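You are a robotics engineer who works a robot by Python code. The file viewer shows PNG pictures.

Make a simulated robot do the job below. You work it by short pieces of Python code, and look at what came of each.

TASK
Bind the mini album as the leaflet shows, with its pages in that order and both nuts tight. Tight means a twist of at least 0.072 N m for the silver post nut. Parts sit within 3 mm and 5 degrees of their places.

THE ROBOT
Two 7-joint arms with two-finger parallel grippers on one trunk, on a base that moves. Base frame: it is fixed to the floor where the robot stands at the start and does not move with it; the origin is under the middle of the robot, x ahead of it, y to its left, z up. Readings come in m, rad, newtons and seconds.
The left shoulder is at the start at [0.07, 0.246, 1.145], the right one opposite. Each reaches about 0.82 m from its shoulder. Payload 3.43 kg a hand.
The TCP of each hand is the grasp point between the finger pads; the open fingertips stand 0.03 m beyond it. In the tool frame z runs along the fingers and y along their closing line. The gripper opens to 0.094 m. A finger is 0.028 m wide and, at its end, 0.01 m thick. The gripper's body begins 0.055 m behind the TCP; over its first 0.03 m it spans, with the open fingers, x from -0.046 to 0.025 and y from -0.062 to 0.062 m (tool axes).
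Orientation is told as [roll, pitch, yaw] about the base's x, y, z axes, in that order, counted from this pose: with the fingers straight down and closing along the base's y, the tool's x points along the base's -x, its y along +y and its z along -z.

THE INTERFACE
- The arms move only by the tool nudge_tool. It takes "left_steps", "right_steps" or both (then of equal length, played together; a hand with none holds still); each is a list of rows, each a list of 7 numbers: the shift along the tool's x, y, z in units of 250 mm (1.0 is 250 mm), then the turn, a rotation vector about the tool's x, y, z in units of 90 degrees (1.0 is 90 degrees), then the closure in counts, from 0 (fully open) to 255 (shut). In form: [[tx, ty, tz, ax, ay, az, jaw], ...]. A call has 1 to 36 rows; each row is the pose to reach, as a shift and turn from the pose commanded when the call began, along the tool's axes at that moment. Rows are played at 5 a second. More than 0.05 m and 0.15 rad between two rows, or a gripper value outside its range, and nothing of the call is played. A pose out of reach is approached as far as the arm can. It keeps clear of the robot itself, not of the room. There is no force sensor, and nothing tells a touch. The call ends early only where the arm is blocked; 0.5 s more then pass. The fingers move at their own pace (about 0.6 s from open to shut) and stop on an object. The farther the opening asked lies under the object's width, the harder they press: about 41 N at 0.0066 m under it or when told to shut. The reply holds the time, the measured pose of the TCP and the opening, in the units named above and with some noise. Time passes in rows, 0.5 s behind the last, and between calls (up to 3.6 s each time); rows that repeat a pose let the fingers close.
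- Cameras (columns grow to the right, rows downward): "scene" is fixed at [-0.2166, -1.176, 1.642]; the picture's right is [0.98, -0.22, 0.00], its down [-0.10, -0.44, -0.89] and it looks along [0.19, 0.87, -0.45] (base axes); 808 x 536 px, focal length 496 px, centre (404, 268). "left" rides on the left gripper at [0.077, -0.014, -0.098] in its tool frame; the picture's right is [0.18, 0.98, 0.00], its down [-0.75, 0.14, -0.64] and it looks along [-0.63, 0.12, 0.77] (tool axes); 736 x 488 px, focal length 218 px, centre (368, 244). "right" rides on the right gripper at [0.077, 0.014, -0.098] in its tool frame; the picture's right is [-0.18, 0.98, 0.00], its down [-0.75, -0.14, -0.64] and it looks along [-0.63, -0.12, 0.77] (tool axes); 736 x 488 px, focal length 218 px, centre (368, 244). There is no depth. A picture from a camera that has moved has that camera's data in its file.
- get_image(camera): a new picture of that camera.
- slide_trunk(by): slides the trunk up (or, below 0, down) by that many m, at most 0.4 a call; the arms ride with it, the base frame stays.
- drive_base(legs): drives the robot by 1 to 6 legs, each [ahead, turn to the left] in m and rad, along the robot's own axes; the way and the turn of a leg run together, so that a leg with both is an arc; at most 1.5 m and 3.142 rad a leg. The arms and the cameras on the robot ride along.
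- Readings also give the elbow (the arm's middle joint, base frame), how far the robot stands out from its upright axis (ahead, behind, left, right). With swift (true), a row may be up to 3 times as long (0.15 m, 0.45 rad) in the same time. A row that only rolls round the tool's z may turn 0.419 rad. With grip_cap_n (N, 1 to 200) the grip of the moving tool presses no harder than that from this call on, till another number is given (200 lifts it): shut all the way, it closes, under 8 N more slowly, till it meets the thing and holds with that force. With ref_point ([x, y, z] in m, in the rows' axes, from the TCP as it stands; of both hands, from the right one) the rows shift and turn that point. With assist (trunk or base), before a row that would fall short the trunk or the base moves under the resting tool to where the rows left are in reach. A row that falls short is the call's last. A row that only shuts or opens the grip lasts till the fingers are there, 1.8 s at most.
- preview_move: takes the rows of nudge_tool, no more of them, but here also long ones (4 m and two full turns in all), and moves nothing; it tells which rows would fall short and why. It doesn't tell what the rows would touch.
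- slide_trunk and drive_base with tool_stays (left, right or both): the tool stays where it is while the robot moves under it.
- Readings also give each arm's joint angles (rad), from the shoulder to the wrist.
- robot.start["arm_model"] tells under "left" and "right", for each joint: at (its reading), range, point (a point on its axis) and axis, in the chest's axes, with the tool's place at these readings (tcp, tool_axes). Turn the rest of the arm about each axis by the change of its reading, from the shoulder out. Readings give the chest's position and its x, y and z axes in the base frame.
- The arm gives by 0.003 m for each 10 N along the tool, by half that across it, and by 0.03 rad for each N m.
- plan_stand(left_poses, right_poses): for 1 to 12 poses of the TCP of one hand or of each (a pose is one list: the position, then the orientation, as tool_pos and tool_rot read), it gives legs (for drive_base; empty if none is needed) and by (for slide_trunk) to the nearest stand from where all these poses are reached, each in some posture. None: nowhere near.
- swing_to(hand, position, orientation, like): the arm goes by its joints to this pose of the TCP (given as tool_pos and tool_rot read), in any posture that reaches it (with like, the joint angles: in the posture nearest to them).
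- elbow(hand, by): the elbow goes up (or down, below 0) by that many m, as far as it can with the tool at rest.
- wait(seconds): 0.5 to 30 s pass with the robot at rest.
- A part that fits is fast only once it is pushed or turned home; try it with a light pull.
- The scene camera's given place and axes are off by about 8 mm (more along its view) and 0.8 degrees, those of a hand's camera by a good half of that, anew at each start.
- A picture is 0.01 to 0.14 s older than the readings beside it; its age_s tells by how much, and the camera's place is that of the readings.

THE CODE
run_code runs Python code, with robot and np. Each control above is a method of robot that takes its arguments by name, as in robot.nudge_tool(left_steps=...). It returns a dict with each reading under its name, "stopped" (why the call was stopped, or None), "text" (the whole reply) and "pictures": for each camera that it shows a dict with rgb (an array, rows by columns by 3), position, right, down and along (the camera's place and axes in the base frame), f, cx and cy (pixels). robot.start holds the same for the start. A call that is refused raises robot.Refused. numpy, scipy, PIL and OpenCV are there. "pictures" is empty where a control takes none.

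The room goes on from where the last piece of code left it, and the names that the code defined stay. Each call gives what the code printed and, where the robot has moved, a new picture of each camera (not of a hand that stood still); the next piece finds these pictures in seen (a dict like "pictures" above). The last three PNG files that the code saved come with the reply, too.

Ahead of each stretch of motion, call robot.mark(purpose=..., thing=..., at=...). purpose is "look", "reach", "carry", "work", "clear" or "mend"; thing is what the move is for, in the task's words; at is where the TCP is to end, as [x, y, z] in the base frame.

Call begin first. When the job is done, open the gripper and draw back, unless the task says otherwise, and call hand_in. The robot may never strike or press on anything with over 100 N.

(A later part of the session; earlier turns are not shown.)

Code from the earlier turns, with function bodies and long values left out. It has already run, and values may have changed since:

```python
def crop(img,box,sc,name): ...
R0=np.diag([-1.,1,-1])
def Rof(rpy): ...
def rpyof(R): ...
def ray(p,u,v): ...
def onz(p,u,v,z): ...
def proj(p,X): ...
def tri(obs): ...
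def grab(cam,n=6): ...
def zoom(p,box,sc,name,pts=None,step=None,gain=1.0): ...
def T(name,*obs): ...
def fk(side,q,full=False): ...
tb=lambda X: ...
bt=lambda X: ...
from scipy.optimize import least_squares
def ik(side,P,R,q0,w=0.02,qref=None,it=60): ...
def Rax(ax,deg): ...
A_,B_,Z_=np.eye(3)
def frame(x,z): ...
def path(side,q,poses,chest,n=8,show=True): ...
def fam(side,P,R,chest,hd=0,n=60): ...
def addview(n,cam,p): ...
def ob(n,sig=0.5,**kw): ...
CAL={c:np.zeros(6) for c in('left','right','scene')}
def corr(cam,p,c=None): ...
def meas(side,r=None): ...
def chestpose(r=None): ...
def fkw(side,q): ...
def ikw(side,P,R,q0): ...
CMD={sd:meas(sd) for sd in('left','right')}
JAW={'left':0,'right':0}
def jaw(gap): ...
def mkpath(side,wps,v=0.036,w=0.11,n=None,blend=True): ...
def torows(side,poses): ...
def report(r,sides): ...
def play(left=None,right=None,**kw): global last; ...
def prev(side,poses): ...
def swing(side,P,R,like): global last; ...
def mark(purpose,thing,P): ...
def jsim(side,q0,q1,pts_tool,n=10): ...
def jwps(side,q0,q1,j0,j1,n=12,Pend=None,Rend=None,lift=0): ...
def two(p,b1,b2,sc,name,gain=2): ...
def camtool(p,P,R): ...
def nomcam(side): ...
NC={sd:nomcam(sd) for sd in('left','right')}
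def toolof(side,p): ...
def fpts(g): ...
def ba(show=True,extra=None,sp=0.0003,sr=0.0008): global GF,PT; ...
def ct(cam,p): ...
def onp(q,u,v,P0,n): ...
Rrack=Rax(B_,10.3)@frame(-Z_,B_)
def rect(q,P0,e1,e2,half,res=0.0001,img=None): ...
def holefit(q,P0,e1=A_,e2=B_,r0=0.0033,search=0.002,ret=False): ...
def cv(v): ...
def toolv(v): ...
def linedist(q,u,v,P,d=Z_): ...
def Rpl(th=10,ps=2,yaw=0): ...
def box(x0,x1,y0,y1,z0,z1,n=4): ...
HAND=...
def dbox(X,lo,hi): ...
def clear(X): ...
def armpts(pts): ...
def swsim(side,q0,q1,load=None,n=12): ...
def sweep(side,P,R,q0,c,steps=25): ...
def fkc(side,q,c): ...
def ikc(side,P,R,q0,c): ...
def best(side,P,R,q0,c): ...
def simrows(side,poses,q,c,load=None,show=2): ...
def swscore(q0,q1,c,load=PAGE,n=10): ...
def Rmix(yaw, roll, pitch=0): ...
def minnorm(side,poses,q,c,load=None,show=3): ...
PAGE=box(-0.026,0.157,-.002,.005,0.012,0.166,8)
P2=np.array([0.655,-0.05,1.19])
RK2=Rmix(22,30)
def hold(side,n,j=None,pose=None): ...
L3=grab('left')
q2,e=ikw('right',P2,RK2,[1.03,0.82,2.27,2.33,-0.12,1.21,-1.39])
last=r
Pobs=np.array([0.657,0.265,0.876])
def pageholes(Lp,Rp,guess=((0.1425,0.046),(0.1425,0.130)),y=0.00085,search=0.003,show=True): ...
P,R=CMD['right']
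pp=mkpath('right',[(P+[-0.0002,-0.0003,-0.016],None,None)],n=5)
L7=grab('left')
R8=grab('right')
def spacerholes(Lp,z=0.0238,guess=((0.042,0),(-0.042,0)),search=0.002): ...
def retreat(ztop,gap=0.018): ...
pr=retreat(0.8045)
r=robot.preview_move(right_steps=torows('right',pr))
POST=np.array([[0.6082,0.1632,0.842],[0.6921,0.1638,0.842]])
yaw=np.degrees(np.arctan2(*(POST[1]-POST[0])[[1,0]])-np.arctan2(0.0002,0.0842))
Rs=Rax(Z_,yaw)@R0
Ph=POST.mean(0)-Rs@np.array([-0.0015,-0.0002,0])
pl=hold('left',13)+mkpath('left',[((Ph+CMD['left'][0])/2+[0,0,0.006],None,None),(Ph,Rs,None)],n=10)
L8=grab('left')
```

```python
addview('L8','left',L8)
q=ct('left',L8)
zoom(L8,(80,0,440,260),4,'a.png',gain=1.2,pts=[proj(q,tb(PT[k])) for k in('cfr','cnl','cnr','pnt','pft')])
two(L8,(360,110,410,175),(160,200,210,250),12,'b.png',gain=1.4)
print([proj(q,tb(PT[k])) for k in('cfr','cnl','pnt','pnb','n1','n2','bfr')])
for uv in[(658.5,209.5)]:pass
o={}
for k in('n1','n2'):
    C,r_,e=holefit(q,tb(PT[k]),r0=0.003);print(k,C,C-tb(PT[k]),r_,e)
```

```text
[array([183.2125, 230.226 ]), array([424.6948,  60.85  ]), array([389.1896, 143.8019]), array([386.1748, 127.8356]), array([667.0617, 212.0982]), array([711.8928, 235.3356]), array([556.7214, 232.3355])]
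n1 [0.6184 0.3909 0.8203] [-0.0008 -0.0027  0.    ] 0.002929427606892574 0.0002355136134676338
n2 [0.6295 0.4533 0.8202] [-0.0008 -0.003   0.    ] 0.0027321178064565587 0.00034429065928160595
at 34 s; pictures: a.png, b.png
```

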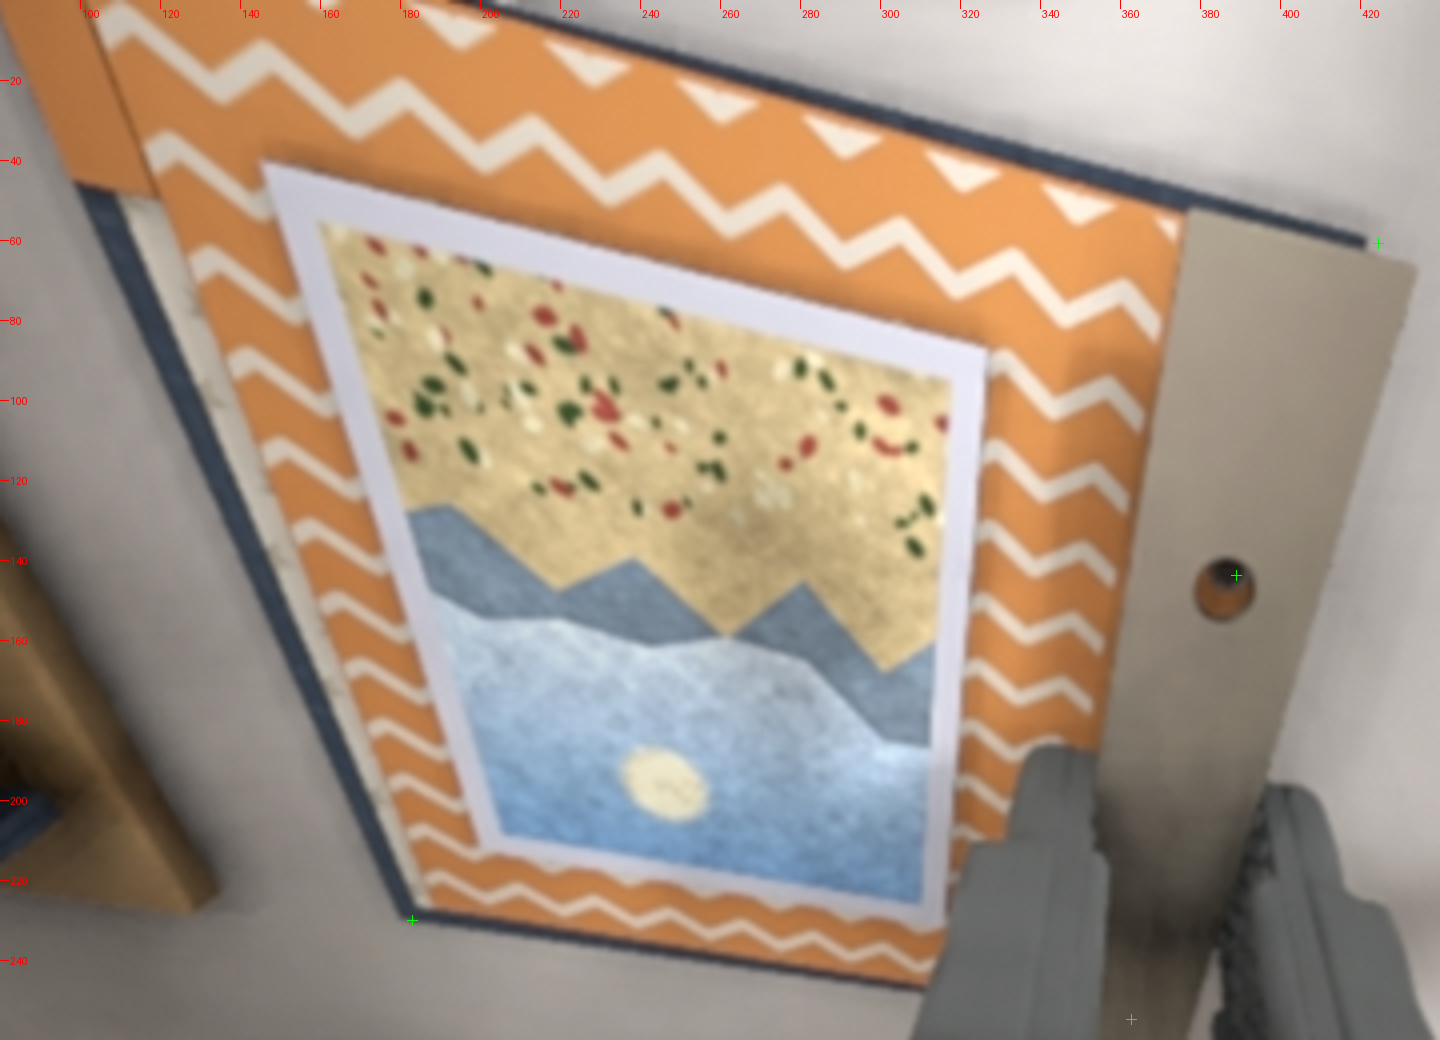

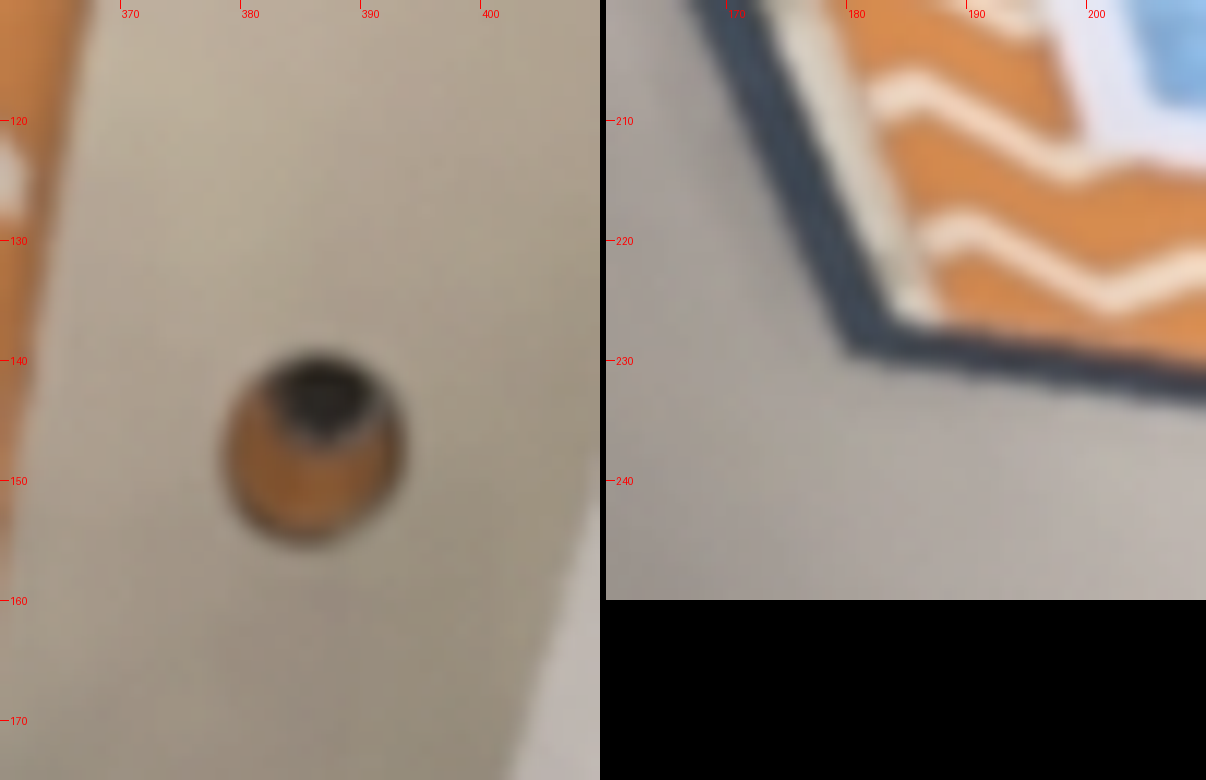

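```python
def pnp(side,p,pts,sp=0.002,sr=0.004,sig=0.5):
    """pts: list of (X table coords, uv[, sigma]); returns corrected camera (table coords) and tool pose"""
    X=bt(np.array([a[0] for a in pts]));uv=np.array([a[1] for a in pts],float);sg=np.array([a[2] if len(a)>2 else sig for a in pts])[:,None]
    so=least_squares(lambda d:np.r_[((proj(corr(side,p,CAL[side]+d),X)-uv)/sg).ravel(),d[:3]/sp,d[3:]/sr],np.zeros(6),x_scale=1e-3,loss='soft_l1')
    d=so.x;q=corr(side,p,CAL[side]+d);print('pnp',np.round(d*1000,1),'res',np.round(np.linalg.norm(proj(q,X)-uv,axis=1),1))
    for k in('position','right','down','along'):q[k]=tb(q[k])
    return q,toolof(side,corr(side,p,d))
W=lambda k:tb(PT[k])
q=ct('left',L8);pts=[]
for k in('n1','n2'):
    C,r_,e=holefit(q,W(k)+[-.0008,-.0028,0],r0=0.003);pts.append((W(k),proj(q,C),0.4))
pts+=[(W('cfr'),(180,229.7),.6),(W('cnl'),(422,59.7),.8),(W('pnt'),(386.3,142.2),.6),(W('bfr'),(553.5,230.7),1.5),(W('rfl'),(134.5,224),2)]
q,(P,R)=pnp('left',L8,pts);print(P,R)
print([P+R@np.array(h) for h in[(0.0406,-0.0003,0.0235),(-0.0434,-0.0001,0.0235)]],POST)
print('photo corners',[onp(q,u,v,[0,0,0.8095],Z_) for u,v in[(145.3,39.3),(327,87.5),(200,212)]])
```

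```text
pnp [ 1.4  0.6  0.5 -0.2  1.1  1.4] res [0.1 0.  0.8 0.7 0.1 1.8 5.4]
[0.6483 0.1628 0.8776] [[-1.     -0.0092  0.0002]
 [-0.0092  1.      0.002 ]
 [-0.0002  0.002  -1.    ]]
[array([0.6077, 0.1622, 0.8541]), array([0.6917, 0.1632, 0.8541])] [[0.6082 0.1632 0.842 ]
 [0.6921 0.1638 0.842 ]]
photo corners [array([0.5919, 0.0306, 0.8095]), array([0.5938, 0.1258, 0.8095]), array([0.7001, 0.0283, 0.8095])]
at 34 s; pictures: none, as the robot has not moved
```

```python
P,R=CMD['left'];d=np.array([0.0004,0.0008,0])
Pd=P+d;Pd[2]=0.8392
pl=mkpath('left',[(P+d+[0,0,-0.006],None,None),(P+d+[0,0,-0.016],None,None)],n=4)
sv=CMD['left'];CMD['left']=pl[-1][:2];pl+=mkpath('left',[(Pd,None,None)],n=4);CMD['left']=sv
mark('carry','first spacer',Pd)
play(left=pl)
L9=grab('left');print(toolof('left',L9))
zoom(L9,(320,110,440,310),5,'a.png',gain=1.5)
```

```text
["left joints allow a turn about the tool's z of: [4.538, -2.618]"]
left P [0.6504 0.1638 0.8385] dP mm [ 1.4 -0.7 -0.7] dR mrad [ 1. -1.  4.] gap 0.0227 q [ 2.1   0.18  0.48  1.6  -0.56 -0.85  1.  ] elbow [0.462 0.315 1.264]
t 36.0 chest [0.1259 0.0353 1.1411]
(array([0.6485, 0.1634, 0.8377]), array([[-1.    , -0.0068, -0.0005],
       [-0.0068,  1.    , -0.0008],
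       [ 0.0005, -0.0008, -1.    ]]))
at 36 s; pictures: scene, left, a.png
```

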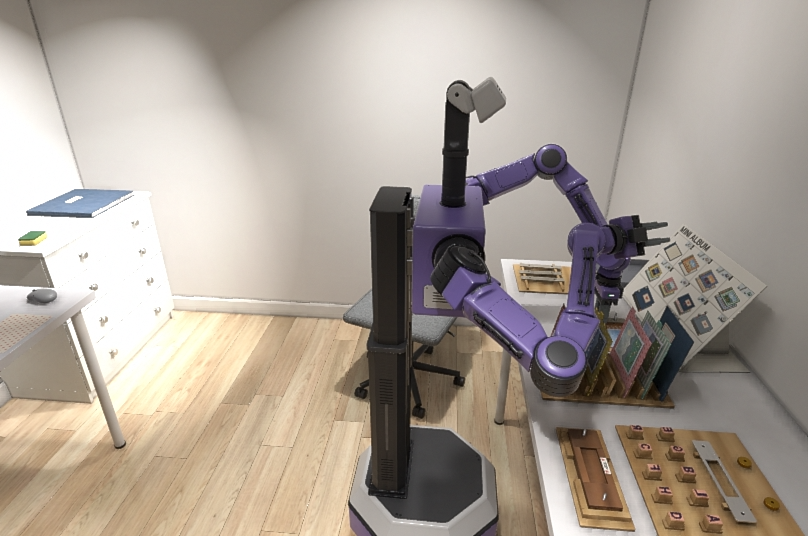

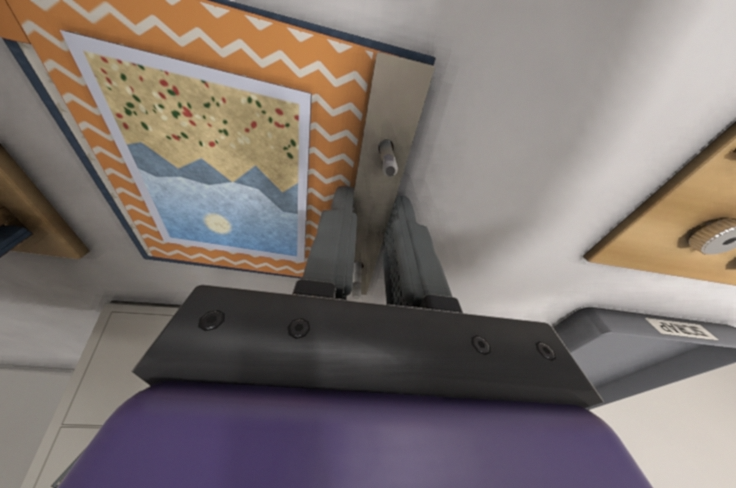

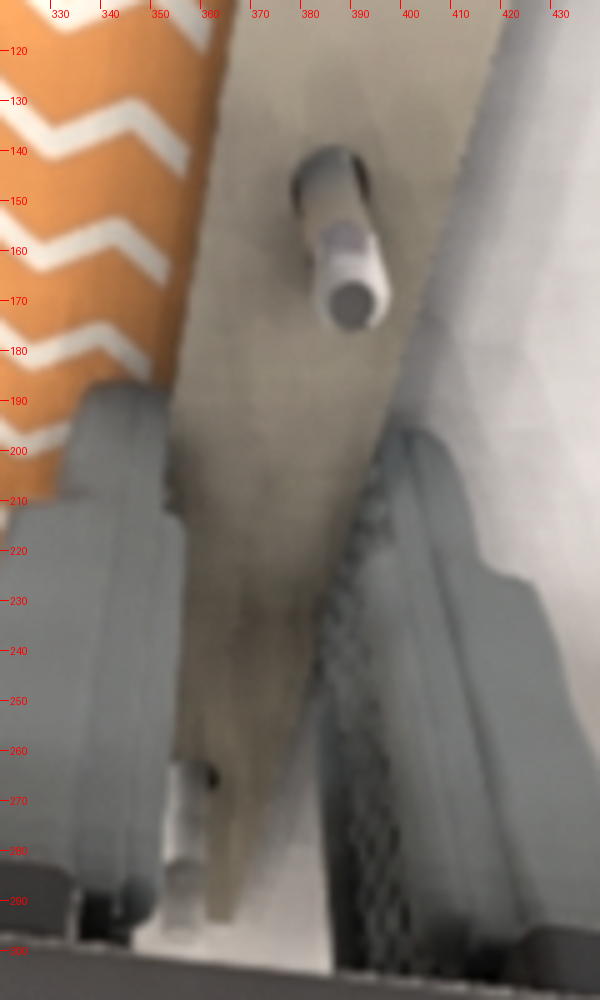

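```python
def spacerpose(i,z=0.8478):
    a,b=W(f's{i}n'),W(f's{i}f');P=(a+b)/2;P[2]=z
    return P,Rax(Z_,np.degrees(np.arctan2(b[1]-a[1],b[0]-a[0])))@R0
def chain(side,*segs):
    """segs: ('hold',n,jaw) or (wps,n)"""
    sv=(CMD[side],JAW[side]);out=[]
    for sg in segs:
        out+=hold(side,sg[1],sg[2]) if isinstance(sg[0],str) else mkpath(side,sg[0],n=sg[1])
        CMD[side]=out[-1][:2];JAW[side]=out[-1][2]
    CMD[side],JAW[side]=sv;return out
def fetchspacer(i):
    P,R=CMD['left'];Ps,Rs=spacerpose(i);up=P.copy();up[2]=0.882
    return chain('left',('hold',2,jaw(.034)),([(up,None,None),(up+[-0.02,0.04,0.012],None,None),(Ps+[0.012,-0.02,0.046],Rs,None),(Ps+[0,0,0.025],Rs,None),(Ps,Rs,None)],16)),Ps
pl,Ps=fetchspacer(2)
mark('reach','second spacer',Ps)
play(left=pl)
L10=grab('left');print(toolof('left',L10))
spacerholes(L10,z=0.0258,search=0.003)
for nm,Pm in(('blue',[0.513,-0.29,1.0]),):
    f=sweep('right',Pm,Rrack,[1.0,1.25,1.9,1.7,0.4,-1.6,-1.2],chestpose()[0])
    for b in f[:14:3]:print(np.round(b[0],2),np.round(b[1][3],2),[float(x) for x in swscore(np.array(last['right_joint angles']),b[0],chestpose()[0],load=HAND[:64])])
```

```text
["left joints allow a turn about the tool's z of: [4.014, -4.014]"]
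left P [0.5097 0.4123 0.8457] dP mm [-1.3  0.4 -2.1] dR mrad [-3. -1.  3.] gap 0.0336 q [ 2.66  0.8  -0.18  2.15 -1.02 -0.72  0.69] elbow [0.324 0.491 1.302]
t 40.3 chest [0.126  0.0356 1.1407]
(array([0.5096, 0.412 , 0.8466]), array([[-0.9996,  0.0288, -0.0001],
       [ 0.0288,  0.9996, -0.0018],
       [ 0.0001, -0.0018, -1.    ]]))
hole tool [ 0.0398 -0.0004  0.0258] D 7.37 rms 0.06 [385.3302 148.3053]
hole tool [-0.0446 -0.0008  0.0258] D 6.85 rms 0.25 [357.8442 264.0848]
spacing 0.0843452248476205
[ 0.17  1.63  2.53  1.77  0.56 -1.7  -1.33] [ 0.21 -0.5   1.15] [0.0, 1.0, 0.079, -0.04]
[ 0.43  1.62  2.28  1.77  0.54 -1.7  -1.31] [ 0.21 -0.5   1.14] [0.0, 1.0, 0.073, -0.03]
[ 0.69  1.61  2.03  1.77  0.53 -1.7  -1.3 ] [ 0.21 -0.5   1.14] [0.0, 1.0, 0.07, -0.03]
[ 0.95  1.61  1.78  1.77  0.52 -1.7  -1.29] [ 0.21 -0.5   1.13] [0.0, 1.0, 0.068, -0.02]
[ 1.2   1.6   1.53  1.77  0.51 -1.7  -1.28] [ 0.21 -0.5   1.13] [0.0, 1.0, 0.068, -0.02]
at 40 s; pictures: scene, left
```

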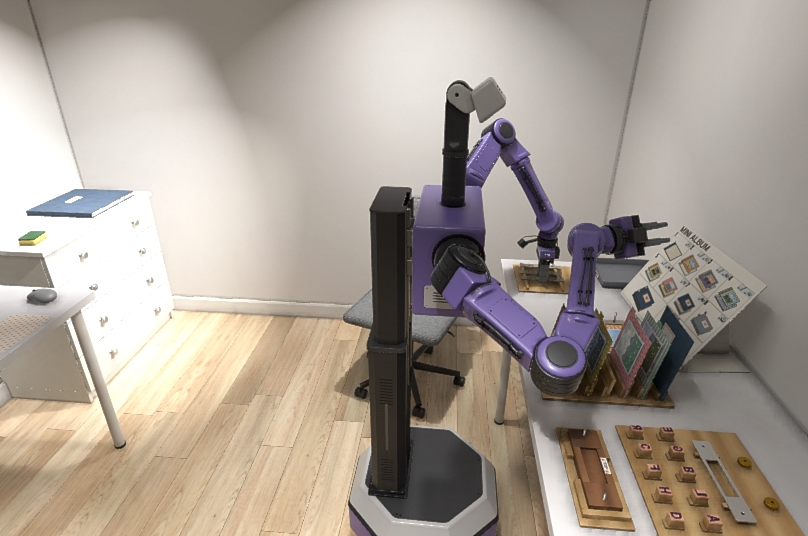

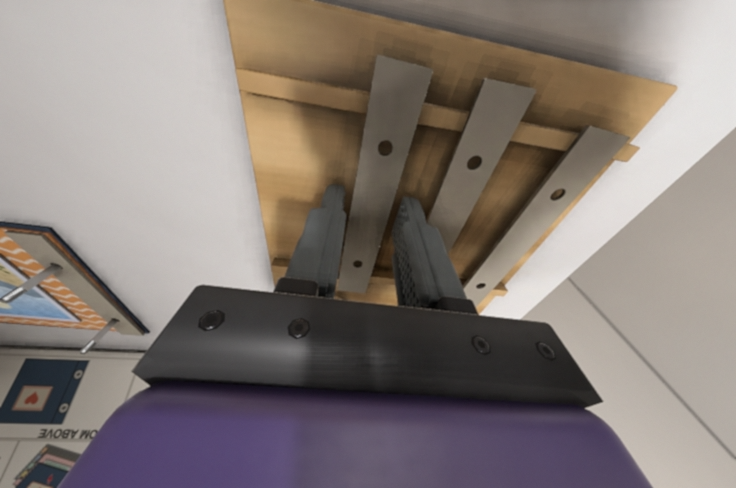

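```python
qn=np.array(last['right_joint angles']);c=chestpose()[0]
for Pm in([0.53,-0.29,1.10],[0.54,-0.28,1.13],[0.53,-0.33,1.07],[0.55,-0.26,1.14]):
    f=sweep('right',Pm,Rrack,[1.0,1.25,1.9,1.7,0.4,-1.6,-1.2],c);print(Pm)
    for b in f[:16:5]:print('  ',np.round(b[0],2),np.round(b[1][3],2),[float(x) for x in swscore(qn,b[0],c,load=HAND[:64],n=14)])
```

```text
[0.53, -0.29, 1.1]
   [ 0.42  1.69  2.53  1.81  0.62 -1.7  -1.08] [ 0.2  -0.5   1.17] [0.044, 1.1, 0.063, -0.03]
   [ 0.86  1.65  2.13  1.81  0.56 -1.7  -1.03] [ 0.2  -0.5   1.15] [0.05, 1.1, 0.047, -0.03]
   [ 1.29  1.64  1.72  1.81  0.52 -1.7  -1.  ] [ 0.2  -0.5   1.14] [0.053, 1.1, 0.036, -0.02]
   [ 1.73  1.64  1.31  1.81  0.5  -1.7  -0.98] [ 0.2  -0.5   1.13] [0.06, 1.1, 0.031, -0.02]
[0.54, -0.28, 1.13]
   [ 0.57  1.64  2.5   1.81  0.55 -1.66 -0.97] [ 0.21 -0.5   1.15] [0.07, 1.13, 0.055, -0.03]
   [ 1.01  1.61  2.09  1.81  0.52 -1.66 -0.94] [ 0.21 -0.5   1.15] [0.072, 1.13, 0.04, -0.03]
   [ 1.44  1.61  1.67  1.81  0.5  -1.66 -0.93] [ 0.21 -0.5   1.14] [0.076, 1.13, 0.029, -0.02]
   [ 1.87  1.61  1.25  1.81  0.49 -1.66 -0.91] [ 0.21 -0.5   1.14] [0.08, 1.13, 0.024, -0.01]
[0.53, -0.33, 1.07]
   [ 0.37  1.66  2.51  1.67  0.66 -1.86 -1.07] [ 0.21 -0.5   1.16] [0.031, 1.07, 0.076, -0.03]
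   [ 0.81  1.63  2.1   1.67  0.62 -1.86 -1.03] [ 0.2  -0.5   1.15] [0.034, 1.07, 0.063, -0.03]
   [ 1.24  1.62  1.69  1.67  0.59 -1.86 -1.01] [ 0.2  -0.5   1.14] [0.037, 1.07, 0.054, -0.02]
   [ 1.67  1.62  1.28  1.67  0.57 -1.86 -0.99] [ 0.2  -0.5   1.13] [0.044, 1.07, 0.049, -0.02]
[0.55, -0.26, 1.14]
   [ 0.62  1.56  2.53  1.83  0.46 -1.58 -0.92] [ 0.22 -0.5   1.14] [0.08, 1.14, 0.052, -0.03]
   [ 1.04  1.57  2.1   1.83  0.47 -1.58 -0.92] [ 0.22 -0.5   1.14] [0.08, 1.14, 0.037, -0.03]
   [ 1.46  1.57  1.68  1.83  0.47 -1.58 -0.92] [ 0.22 -0.5   1.14] [0.082, 1.14, 0.025, -0.02]
   [ 1.89  1.57  1.25  1.82  0.47 -1.58 -0.93] [ 0.22 -0.5   1.14] [0.084, 1.14, 0.019, -0.01]
at 40 s; pictures: none, as the robot has not moved
```

```python
Pm=np.array([0.53,-0.30,1.09]);qA,e=ikw('right',Pm,Rrack,[1.0,1.63,2.0,1.75,0.57,-1.78,-1.02])
Pg=np.array([0.5108,-0.2152,0.9625])
mark('reach','blue page',Pg)
swing('right',Pm,Rrack,qA)
def intorack(Pg,n=9):
    return mkpath('right',[(Pg+[0.004,-0.055,0.02],Rrack,jaw(.025)),(Pg+[0,-0.035,0.001],None,None),(Pg,None,None)],n=n)
pr=intorack(Pg,10)
minnorm('right',pr,np.array(last['right_joint angles']),chestpose()[0],None,3)
r=robot.preview_move(right_steps=torows('right',pr));print(r['text'])
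assert 'every row' in r['text']
play(left=hold('left',3,255),right=pr)
R9=grab('right');L11=grab('left')
zoom(R9,(280,120,480,300),6,'a.png',gain=1.9)
```

```text
right P [ 0.5295 -0.2989  1.0903] dP mm [-0.5  1.1  0.3] dR mrad [-0. -3. -3.] gap 0.0255 q [ 0.99  1.64  1.98  1.78  0.56 -1.74 -1.04] elbow [ 0.196 -0.505  1.148]
t 44.1 chest [0.1271 0.0354 1.1423]
0 [ 0.529 -0.299  1.085] [ 0.98  1.64  1.97  1.78  0.56 -1.73 -1.05] e0.000 hand [0.097 1.    0.193] load None arm [0.251 0.239] el [ 0.2  -0.5   1.15]
3 [ 0.521 -0.283  1.027] [ 0.91  1.61  1.89  1.81  0.51 -1.67 -1.23] e0.000 hand [0.049 1.    0.135] load None arm [0.22  0.181] el [ 0.21 -0.5   1.14]
6 [ 0.512 -0.257  0.97 ] [ 0.84  1.55  1.81  1.82  0.45 -1.57 -1.41] e0.000 hand [0.02  1.    0.078] load None arm [0.192 0.124] el [ 0.22 -0.5   1.12]
9 [ 0.511 -0.215  0.962] [ 0.83  1.51  1.81  1.9   0.38 -1.42 -1.48] e0.000 hand [0.   1.   0.07] load None arm [0.15  0.116] el [ 0.23 -0.5   1.12]
every row is in reach
["left joints allow a turn about the tool's z of: [4.014, -4.014]", "right joints allow a turn about the tool's z of: [4.363, -1.396]"]
left P [0.5098 0.4119 0.8459] dP mm [-1.2 -0.  -1.9] dR mrad [-3. -2.  3.] gap 0.0228 q [ 2.66  0.8  -0.18  2.14 -1.03 -0.72  0.69] elbow [0.32  0.491 1.303]
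right P [ 0.5108 -0.2157  0.9617] dP mm [-0.  -0.5 -0.8] dR mrad [ 1. -1.  2.] gap 0.0255 q [ 0.9   1.51  1.74  1.9   0.39 -1.42 -1.48] elbow [ 0.23  -0.502  1.116]
t 46.6 chest [0.127  0.0355 1.1423]
at 47 s; pictures: scene, right, left, a.png
```

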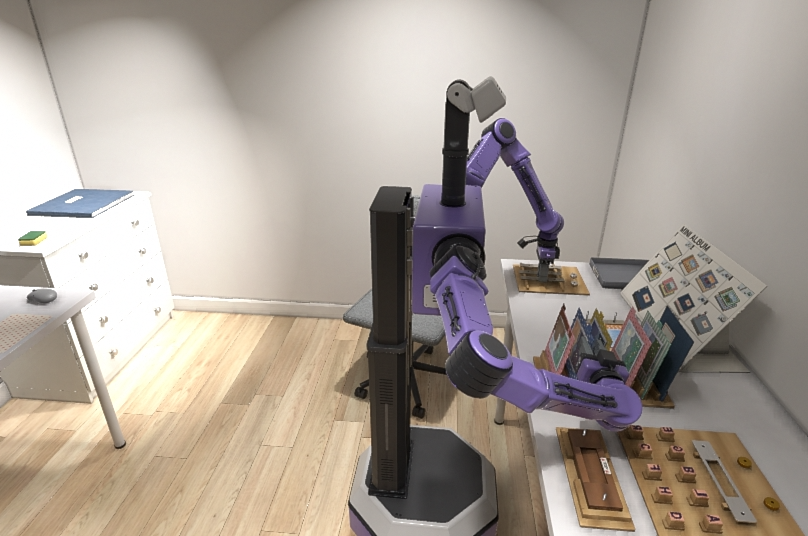

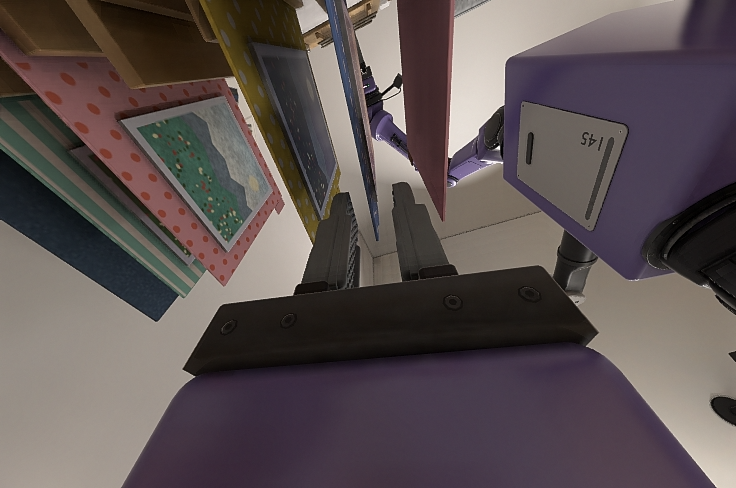

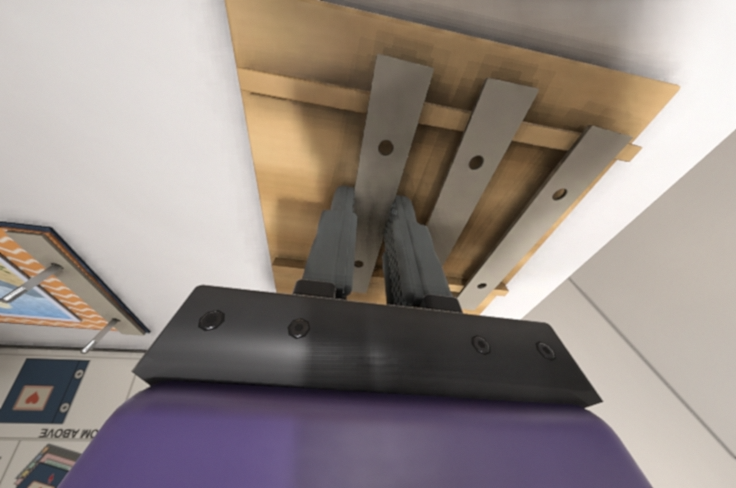

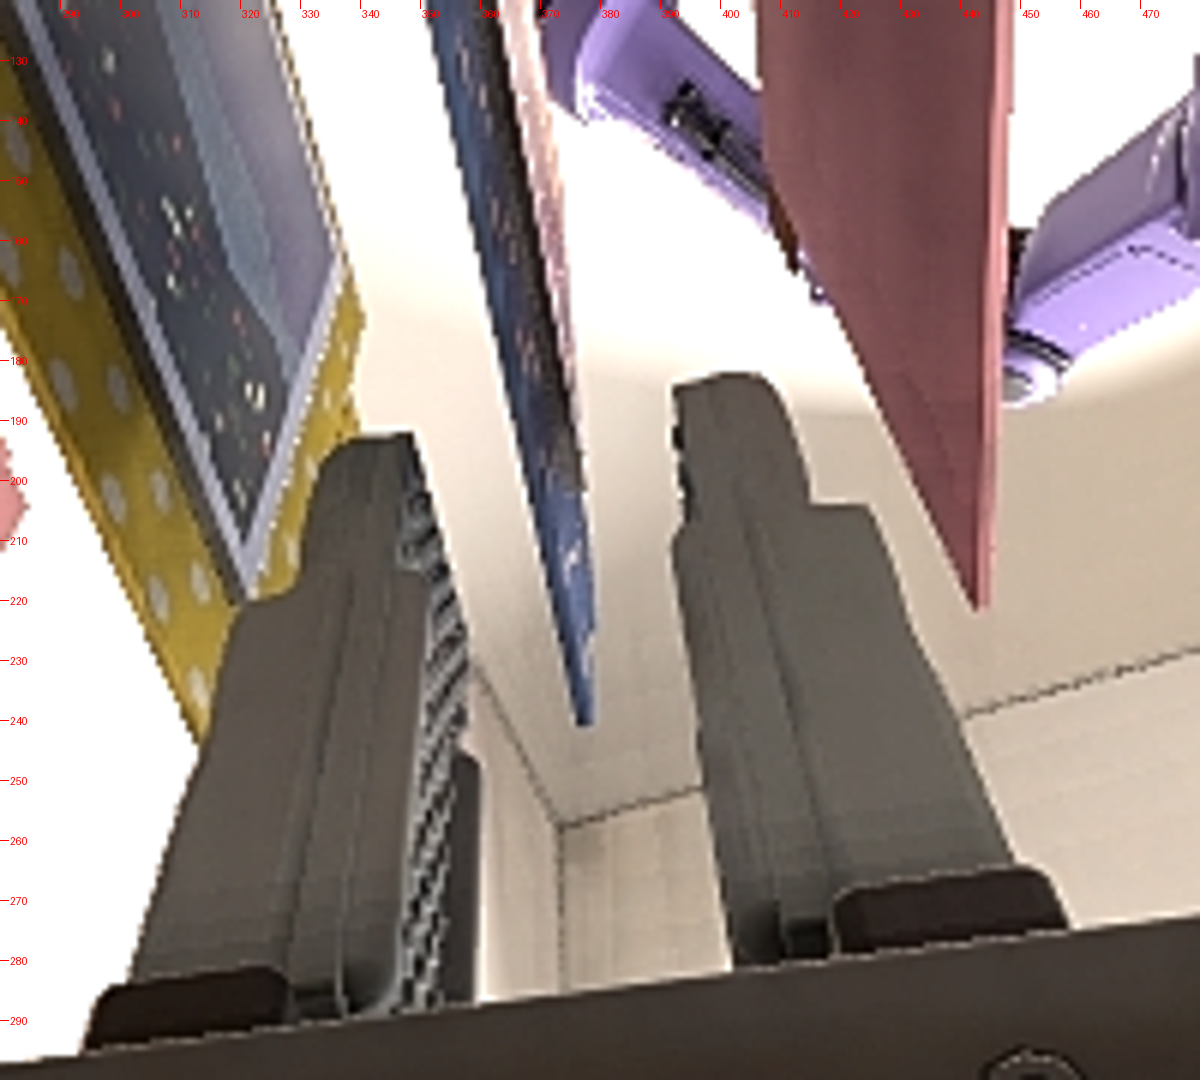

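```python
def liftboth(Pg,left=True,h=0.215):
    pr=chain('right',('hold',2,255),([(Pg-Rrack[:,0]*h,None,None)],12));pl=None
    if left:
        Ps=CMD['left'][0]
        pl=mkpath('left',[(Ps+[0,0,0.033],None,None),(Ps+[0.03,-0.025,0.043],None,None),(Pobs,R0,None)],n=14)
    return pl,pr
pl,pr=liftboth(Pg)
mark('carry','blue page',[0.5637,0.0265,0.856])
play(left=pl,right=pr)
L12=grab('left')
qn=np.array(last['right_joint angles']);c=chestpose()[0]
f=sweep('right',P2,RK2,q2,c)
for b in f[:16:3]:print('  ',np.round(b[0],2),np.round(b[1][3],2),[float(x) for x in swscore(qn,b[0],c,n=12)])
q=ct('left',L12)
two(L12,(145,45,250,110),(185,190,270,260),7.5,'a.png',gain=1.3)
print([proj(q,X) for X in POST])
```

```text
["left joints allow a turn about the tool's z of: [4.189, -3.142]", "right joints allow a turn about the tool's z of: [3.84, -2.094]"]
left P [0.6583 0.2637 0.8763] dP mm [ 1.3 -1.3  0.3] dR mrad [-2. -0.  1.] gap 0.0228 q [ 2.22  0.42  0.39  1.67 -0.58 -0.94  0.83] elbow [0.436 0.387 1.284]
right P [ 0.5492 -0.2174  1.1745] dP mm [-0.1 -2.2  0.5] dR mrad [-2. -1. -0.] gap 0.0007 q [ 1.28  1.53  1.96  1.92  0.39 -1.42 -0.88] elbow [ 0.227 -0.5    1.141]
t 49.7 chest [0.1263 0.0353 1.1414]
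   [ 0.79  0.62  2.5   2.33 -0.16  1.27 -1.67] [ 0.38 -0.37  0.99] [0.029, 1.185, 0.032, 0.17]
   [ 0.97  0.77  2.33  2.33 -0.13  1.23 -1.45] [ 0.38 -0.4   1.03] [0.029, 1.185, 0.031, 0.16]
   [ 1.17  0.88  2.13  2.33 -0.12  1.19 -1.26] [ 0.38 -0.42  1.08] [0.03, 1.185, 0.032, 0.16]
   [ 1.39  0.95  1.92  2.33 -0.11  1.16 -1.1 ] [ 0.38 -0.43  1.12] [0.03, 1.185, 0.032, 0.16]
   [ 1.62  0.98  1.69  2.33 -0.11  1.13 -0.95] [ 0.37 -0.44  1.15] [0.03, 1.185, 0.03, 0.16]
   [ 1.85  0.98  1.46  2.33 -0.11  1.1  -0.8 ] [ 0.37 -0.44  1.19] [0.031, 1.185, 0.026, 0.16]
[array([177.6752,  80.8551]), array([222.153 , 228.3831])]
at 50 s; pictures: scene, right, left, a.png
```

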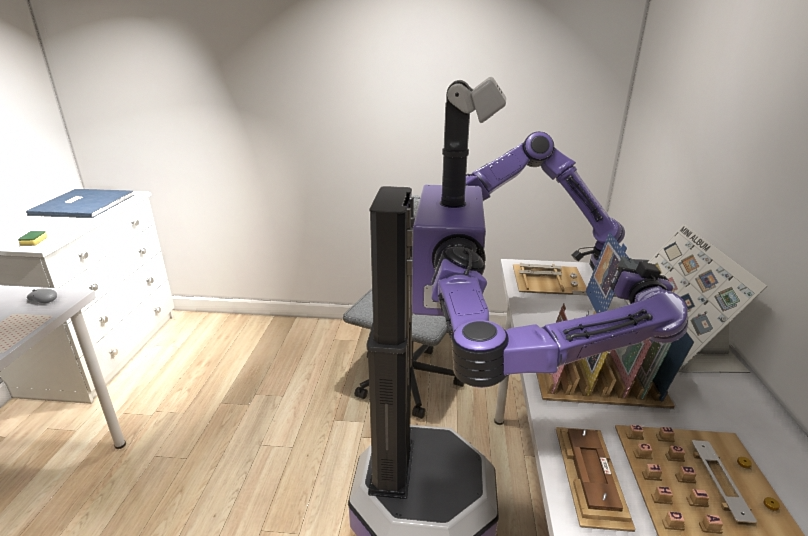

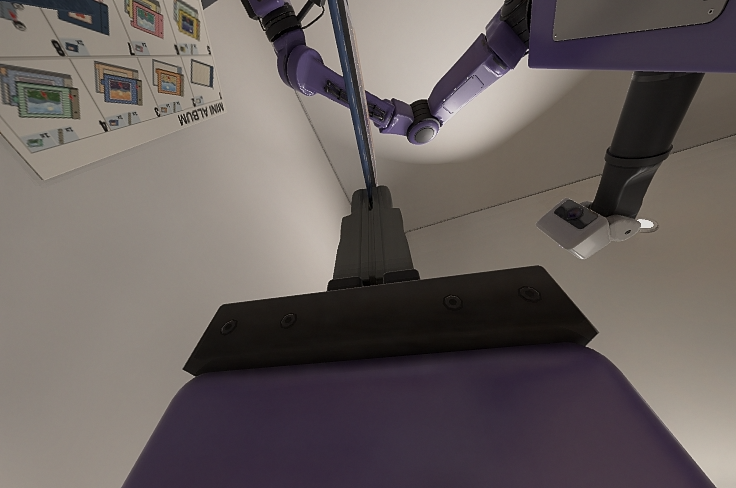

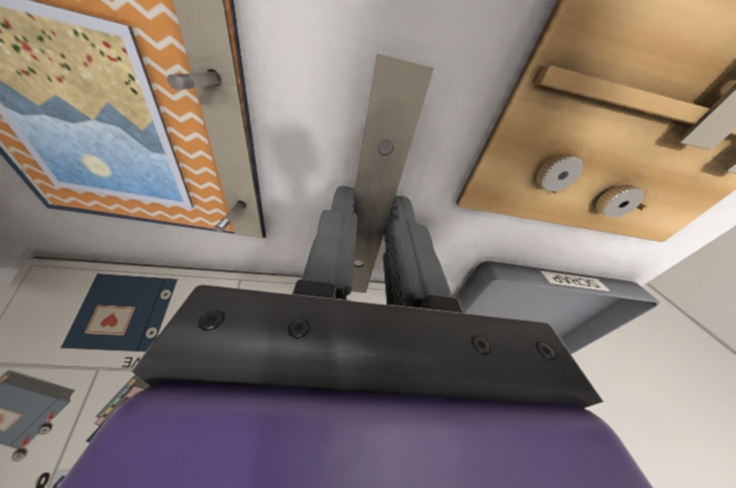

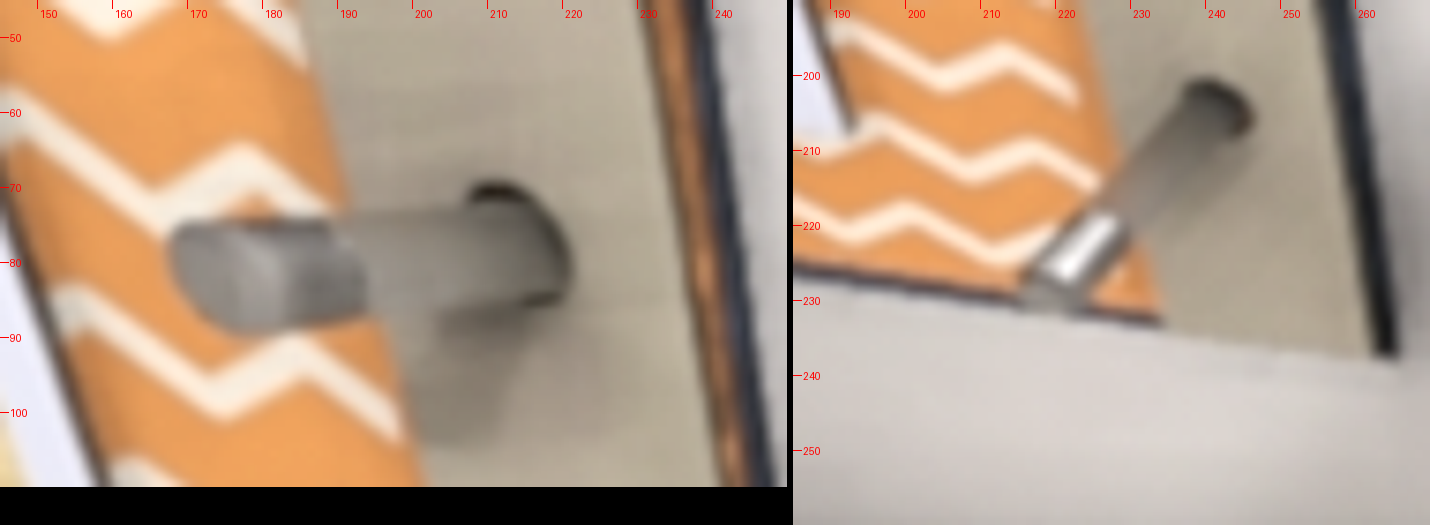

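```python
q2,e=ikw('right',P2,RK2,[0.9,0.72,2.4,2.33,-0.14,1.25,-1.52])
swing('right',P2,RK2,q2)
def descent(Pa,n=16):
    return mkpath('right',[([0.555,0.03,1.09],Rmix(3,13,4),None),([0.54,0.036,0.97],Rpl(10,4),None),(Pa+[-0.003,0.002,0.022],Rpl(),None),(Pa,Rpl(),None)],n=n)
Pa=np.array([0.5637,0.0265,0.880]);pp=descent(Pa)
minnorm('right',pp,np.array(last['right_joint angles']),chestpose()[0],PAGE,2);
```

```text
right P [ 0.6544 -0.05    1.19  ] dP mm [-0.6 -0.   0. ] dR mrad [-2.  4. -0.] gap 0.0007 q [ 2.07  0.96  1.24  2.33 -0.11  1.07 -0.66] elbow [ 0.36  -0.434  1.224]
t 53.1 chest [0.1263 0.0353 1.1415]
0 [ 0.652 -0.048  1.187] [ 2.07  0.94  1.24  2.34 -0.14  1.11 -0.65] e0.000 hand [0.129 1.    0.324] load [0.165 1.    0.31 ] arm [0.146 0.341] el [ 0.36 -0.43  1.23]
2 [ 0.629 -0.03   1.164] [ 2.04  0.83  1.23  2.39 -0.25  1.4  -0.61] e0.000 hand [0.109 1.    0.303] load [0.16  1.    0.296] arm [0.126 0.32 ] el [ 0.39 -0.41  1.23]
4 [ 0.593 -0.001  1.128] [ 2.02  0.58  1.2   2.42 -0.4   1.87 -0.58] e0.000 hand [0.087 0.332 0.273] load [0.141 0.17  0.271] arm [0.108 0.288] el [ 0.43 -0.35  1.24]
6 [0.557 0.028 1.092] [ 2.03  0.28  1.17  2.38 -0.48  2.3  -0.55] e0.000 hand [0.064 0.291 0.241] load [0.109 0.171 0.245] arm [0.112 0.273] el [ 0.45 -0.27  1.26]
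8 [0.548 0.033 1.035] [ 1.99  0.11  1.03  2.32 -0.6   2.46 -0.45] e0.000 hand [0.022 0.266 0.185] load [0.067 0.144 0.192] arm [0.081 0.216] el [ 0.46 -0.22  1.24]
10 [0.541 0.036 0.976] [ 1.91 -0.05  0.9   2.23 -0.69  2.58 -0.36] e0.000 hand [0.027 0.239 0.127] load [0.056 0.116 0.137] arm [0.053 0.158] el [ 0.47 -0.18  1.22]
12 [0.555 0.031 0.92 ] [ 1.78 -0.11  0.76  2.09 -0.77  2.57 -0.26] e0.000 hand [0.024 0.196 0.069] load [0.051 0.074 0.086] arm [0.016 0.097] el [ 0.48 -0.16  1.18]
14 [0.563 0.027 0.885] [ 1.68 -0.14  0.68  1.99 -0.81  2.54 -0.21] e0.000 hand [0.02  0.169 0.033] load [0.05  0.048 0.052] arm [0.008 0.059] el [ 0.48 -0.16  1.15]
15 [0.564 0.026 0.88 ] [ 1.67 -0.14  0.68  1.98 -0.82  2.53 -0.21] e0.000 hand [0.02  0.166 0.028] load [0.05  0.045 0.047] arm [0.005 0.055] el [ 0.48 -0.16  1.15]
at 53 s; pictures: scene, right
```

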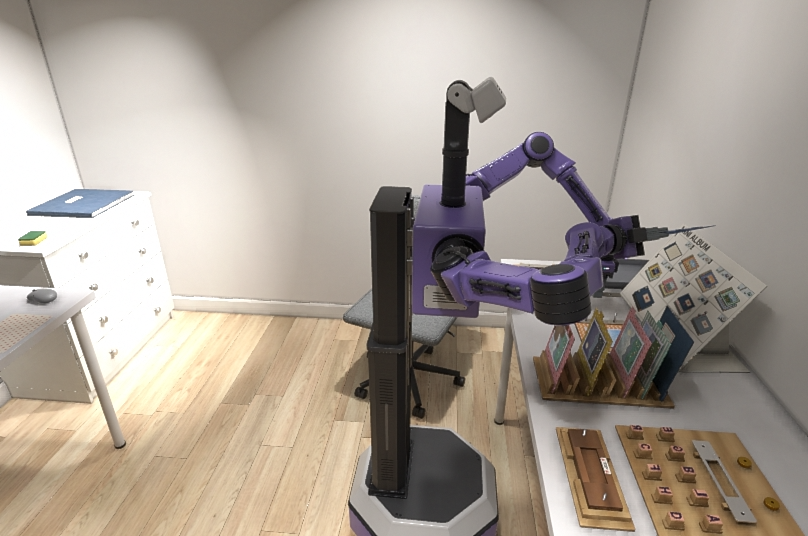

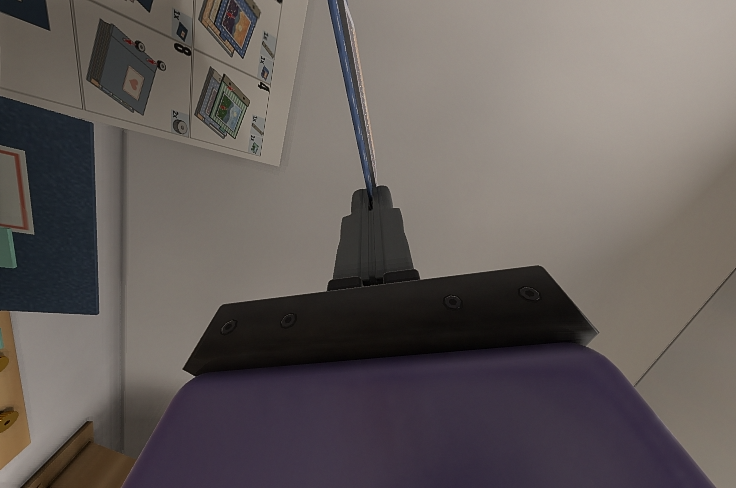

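```python
r=robot.elbow(hand='right',by=-0.21);last=r;report(r,['right'])
minnorm('right',pp,np.array(last['right_joint angles']),chestpose()[0],PAGE,3)
r=robot.preview_move(right_steps=torows('right',pp));print(r['text'])
assert 'every row' in r['text'] and tb(last['right_elbow'])[2]<1.06
play(right=pp)
L13=grab('left');R10=grab('right');print(toolof('left',L13),toolof('right',R10))
H=pageholes(L13,R10,guess=((0.138,0.046),(0.138,0.130)),search=0.004)
two(L13,(110,45,235,110),(180,190,270,270),7,'a.png',gain=1.5)
```

```text
right P [ 0.6548 -0.0496  1.1905] dP mm [-0.2  0.4  0.5] dR mrad [-3.  4.  2.] gap 0.0007 q [ 0.93  0.74  2.37  2.33 -0.13  1.24 -1.5 ] elbow [ 0.384 -0.396  1.025]
t 55.2 chest [0.1266 0.0366 1.1405]
0 [ 0.652 -0.048  1.187] [ 0.92  0.74  2.36  2.34 -0.16  1.26 -1.49] e0.000 hand [0.129 1.    0.324] load [0.165 1.    0.31 ] arm [0.083 0.151] el [ 0.38 -0.39  1.02]
3 [ 0.611 -0.015  1.146] [ 0.88  0.59  2.17  2.42 -0.63  1.64 -1.41] e0.000 hand [0.096 0.325 0.288] load [0.152 0.17  0.284] arm [0.042 0.124] el [ 0.4  -0.35  0.99]
6 [0.557 0.028 1.092] [ 0.84  0.33  1.89  2.38 -1.27  2.17 -1.48] e0.000 hand [0.064 0.291 0.241] load [0.109 0.171 0.245] arm [0.017 0.091] el [ 0.41 -0.28  0.96]
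9 [0.544 0.034 1.006] [ 0.72  0.38  1.7   2.28 -1.46  2.12 -1.23] e0.000 hand [0.024 0.253 0.156] load [0.056 0.13  0.165] arm [0.039 0.065] el [ 0.38 -0.29  0.93]
12 [0.555 0.031 0.92 ] [ 0.7   0.42  1.55  2.1  -1.51  2.01 -0.91] e0.000 hand [0.024 0.196 0.069] load [0.051 0.074 0.086] arm [0.033 0.081] el [ 0.37 -0.31  0.93]
15 [0.564 0.026 0.88 ] [ 0.69  0.43  1.5   1.99 -1.51  1.95 -0.76] e0.000 hand [0.02  0.166 0.028] load [0.05  0.045 0.047] arm [0.027 0.055] el [ 0.37 -0.31  0.93]
every row is in reach
["right joints allow a turn about the tool's z of: [3.665, -2.269]"]
right P [0.5649 0.0271 0.8796] dP mm [ 1.2  0.6 -0.4] dR mrad [-2.  1. -0.] gap 0.0007 q [ 0.82  0.41  1.39  1.98 -1.48  2.06 -0.75] elbow [ 0.394 -0.306  0.952]
t 58.8 chest [0.1265 0.0367 1.1408]
(array([0.6565, 0.2625, 0.8762]), array([[-1.    ,  0.001 , -0.002 ],
       [ 0.001 ,  1.    , -0.0015],
       [ 0.002 , -0.0015, -1.    ]])) (array([0.5645, 0.0281, 0.8799]), array([[-0.0057,  0.0352,  0.9994],
       [ 0.9846,  0.1746, -0.0005],
       [-0.1745,  0.984 , -0.0356]]))
hole [0.6114 0.1597 0.8557] tool [0.1336 0.0009 0.0476] D 7.43 rms 0.04 px [148.451   90.1754]
hole [0.6953 0.1598 0.8527] tool [0.1337 0.0008 0.1316] D 7.42 rms 0.11 px [208.3224 240.4625]
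spacing 0.08395469675786808
at 59 s; pictures: scene, right, a.png
```

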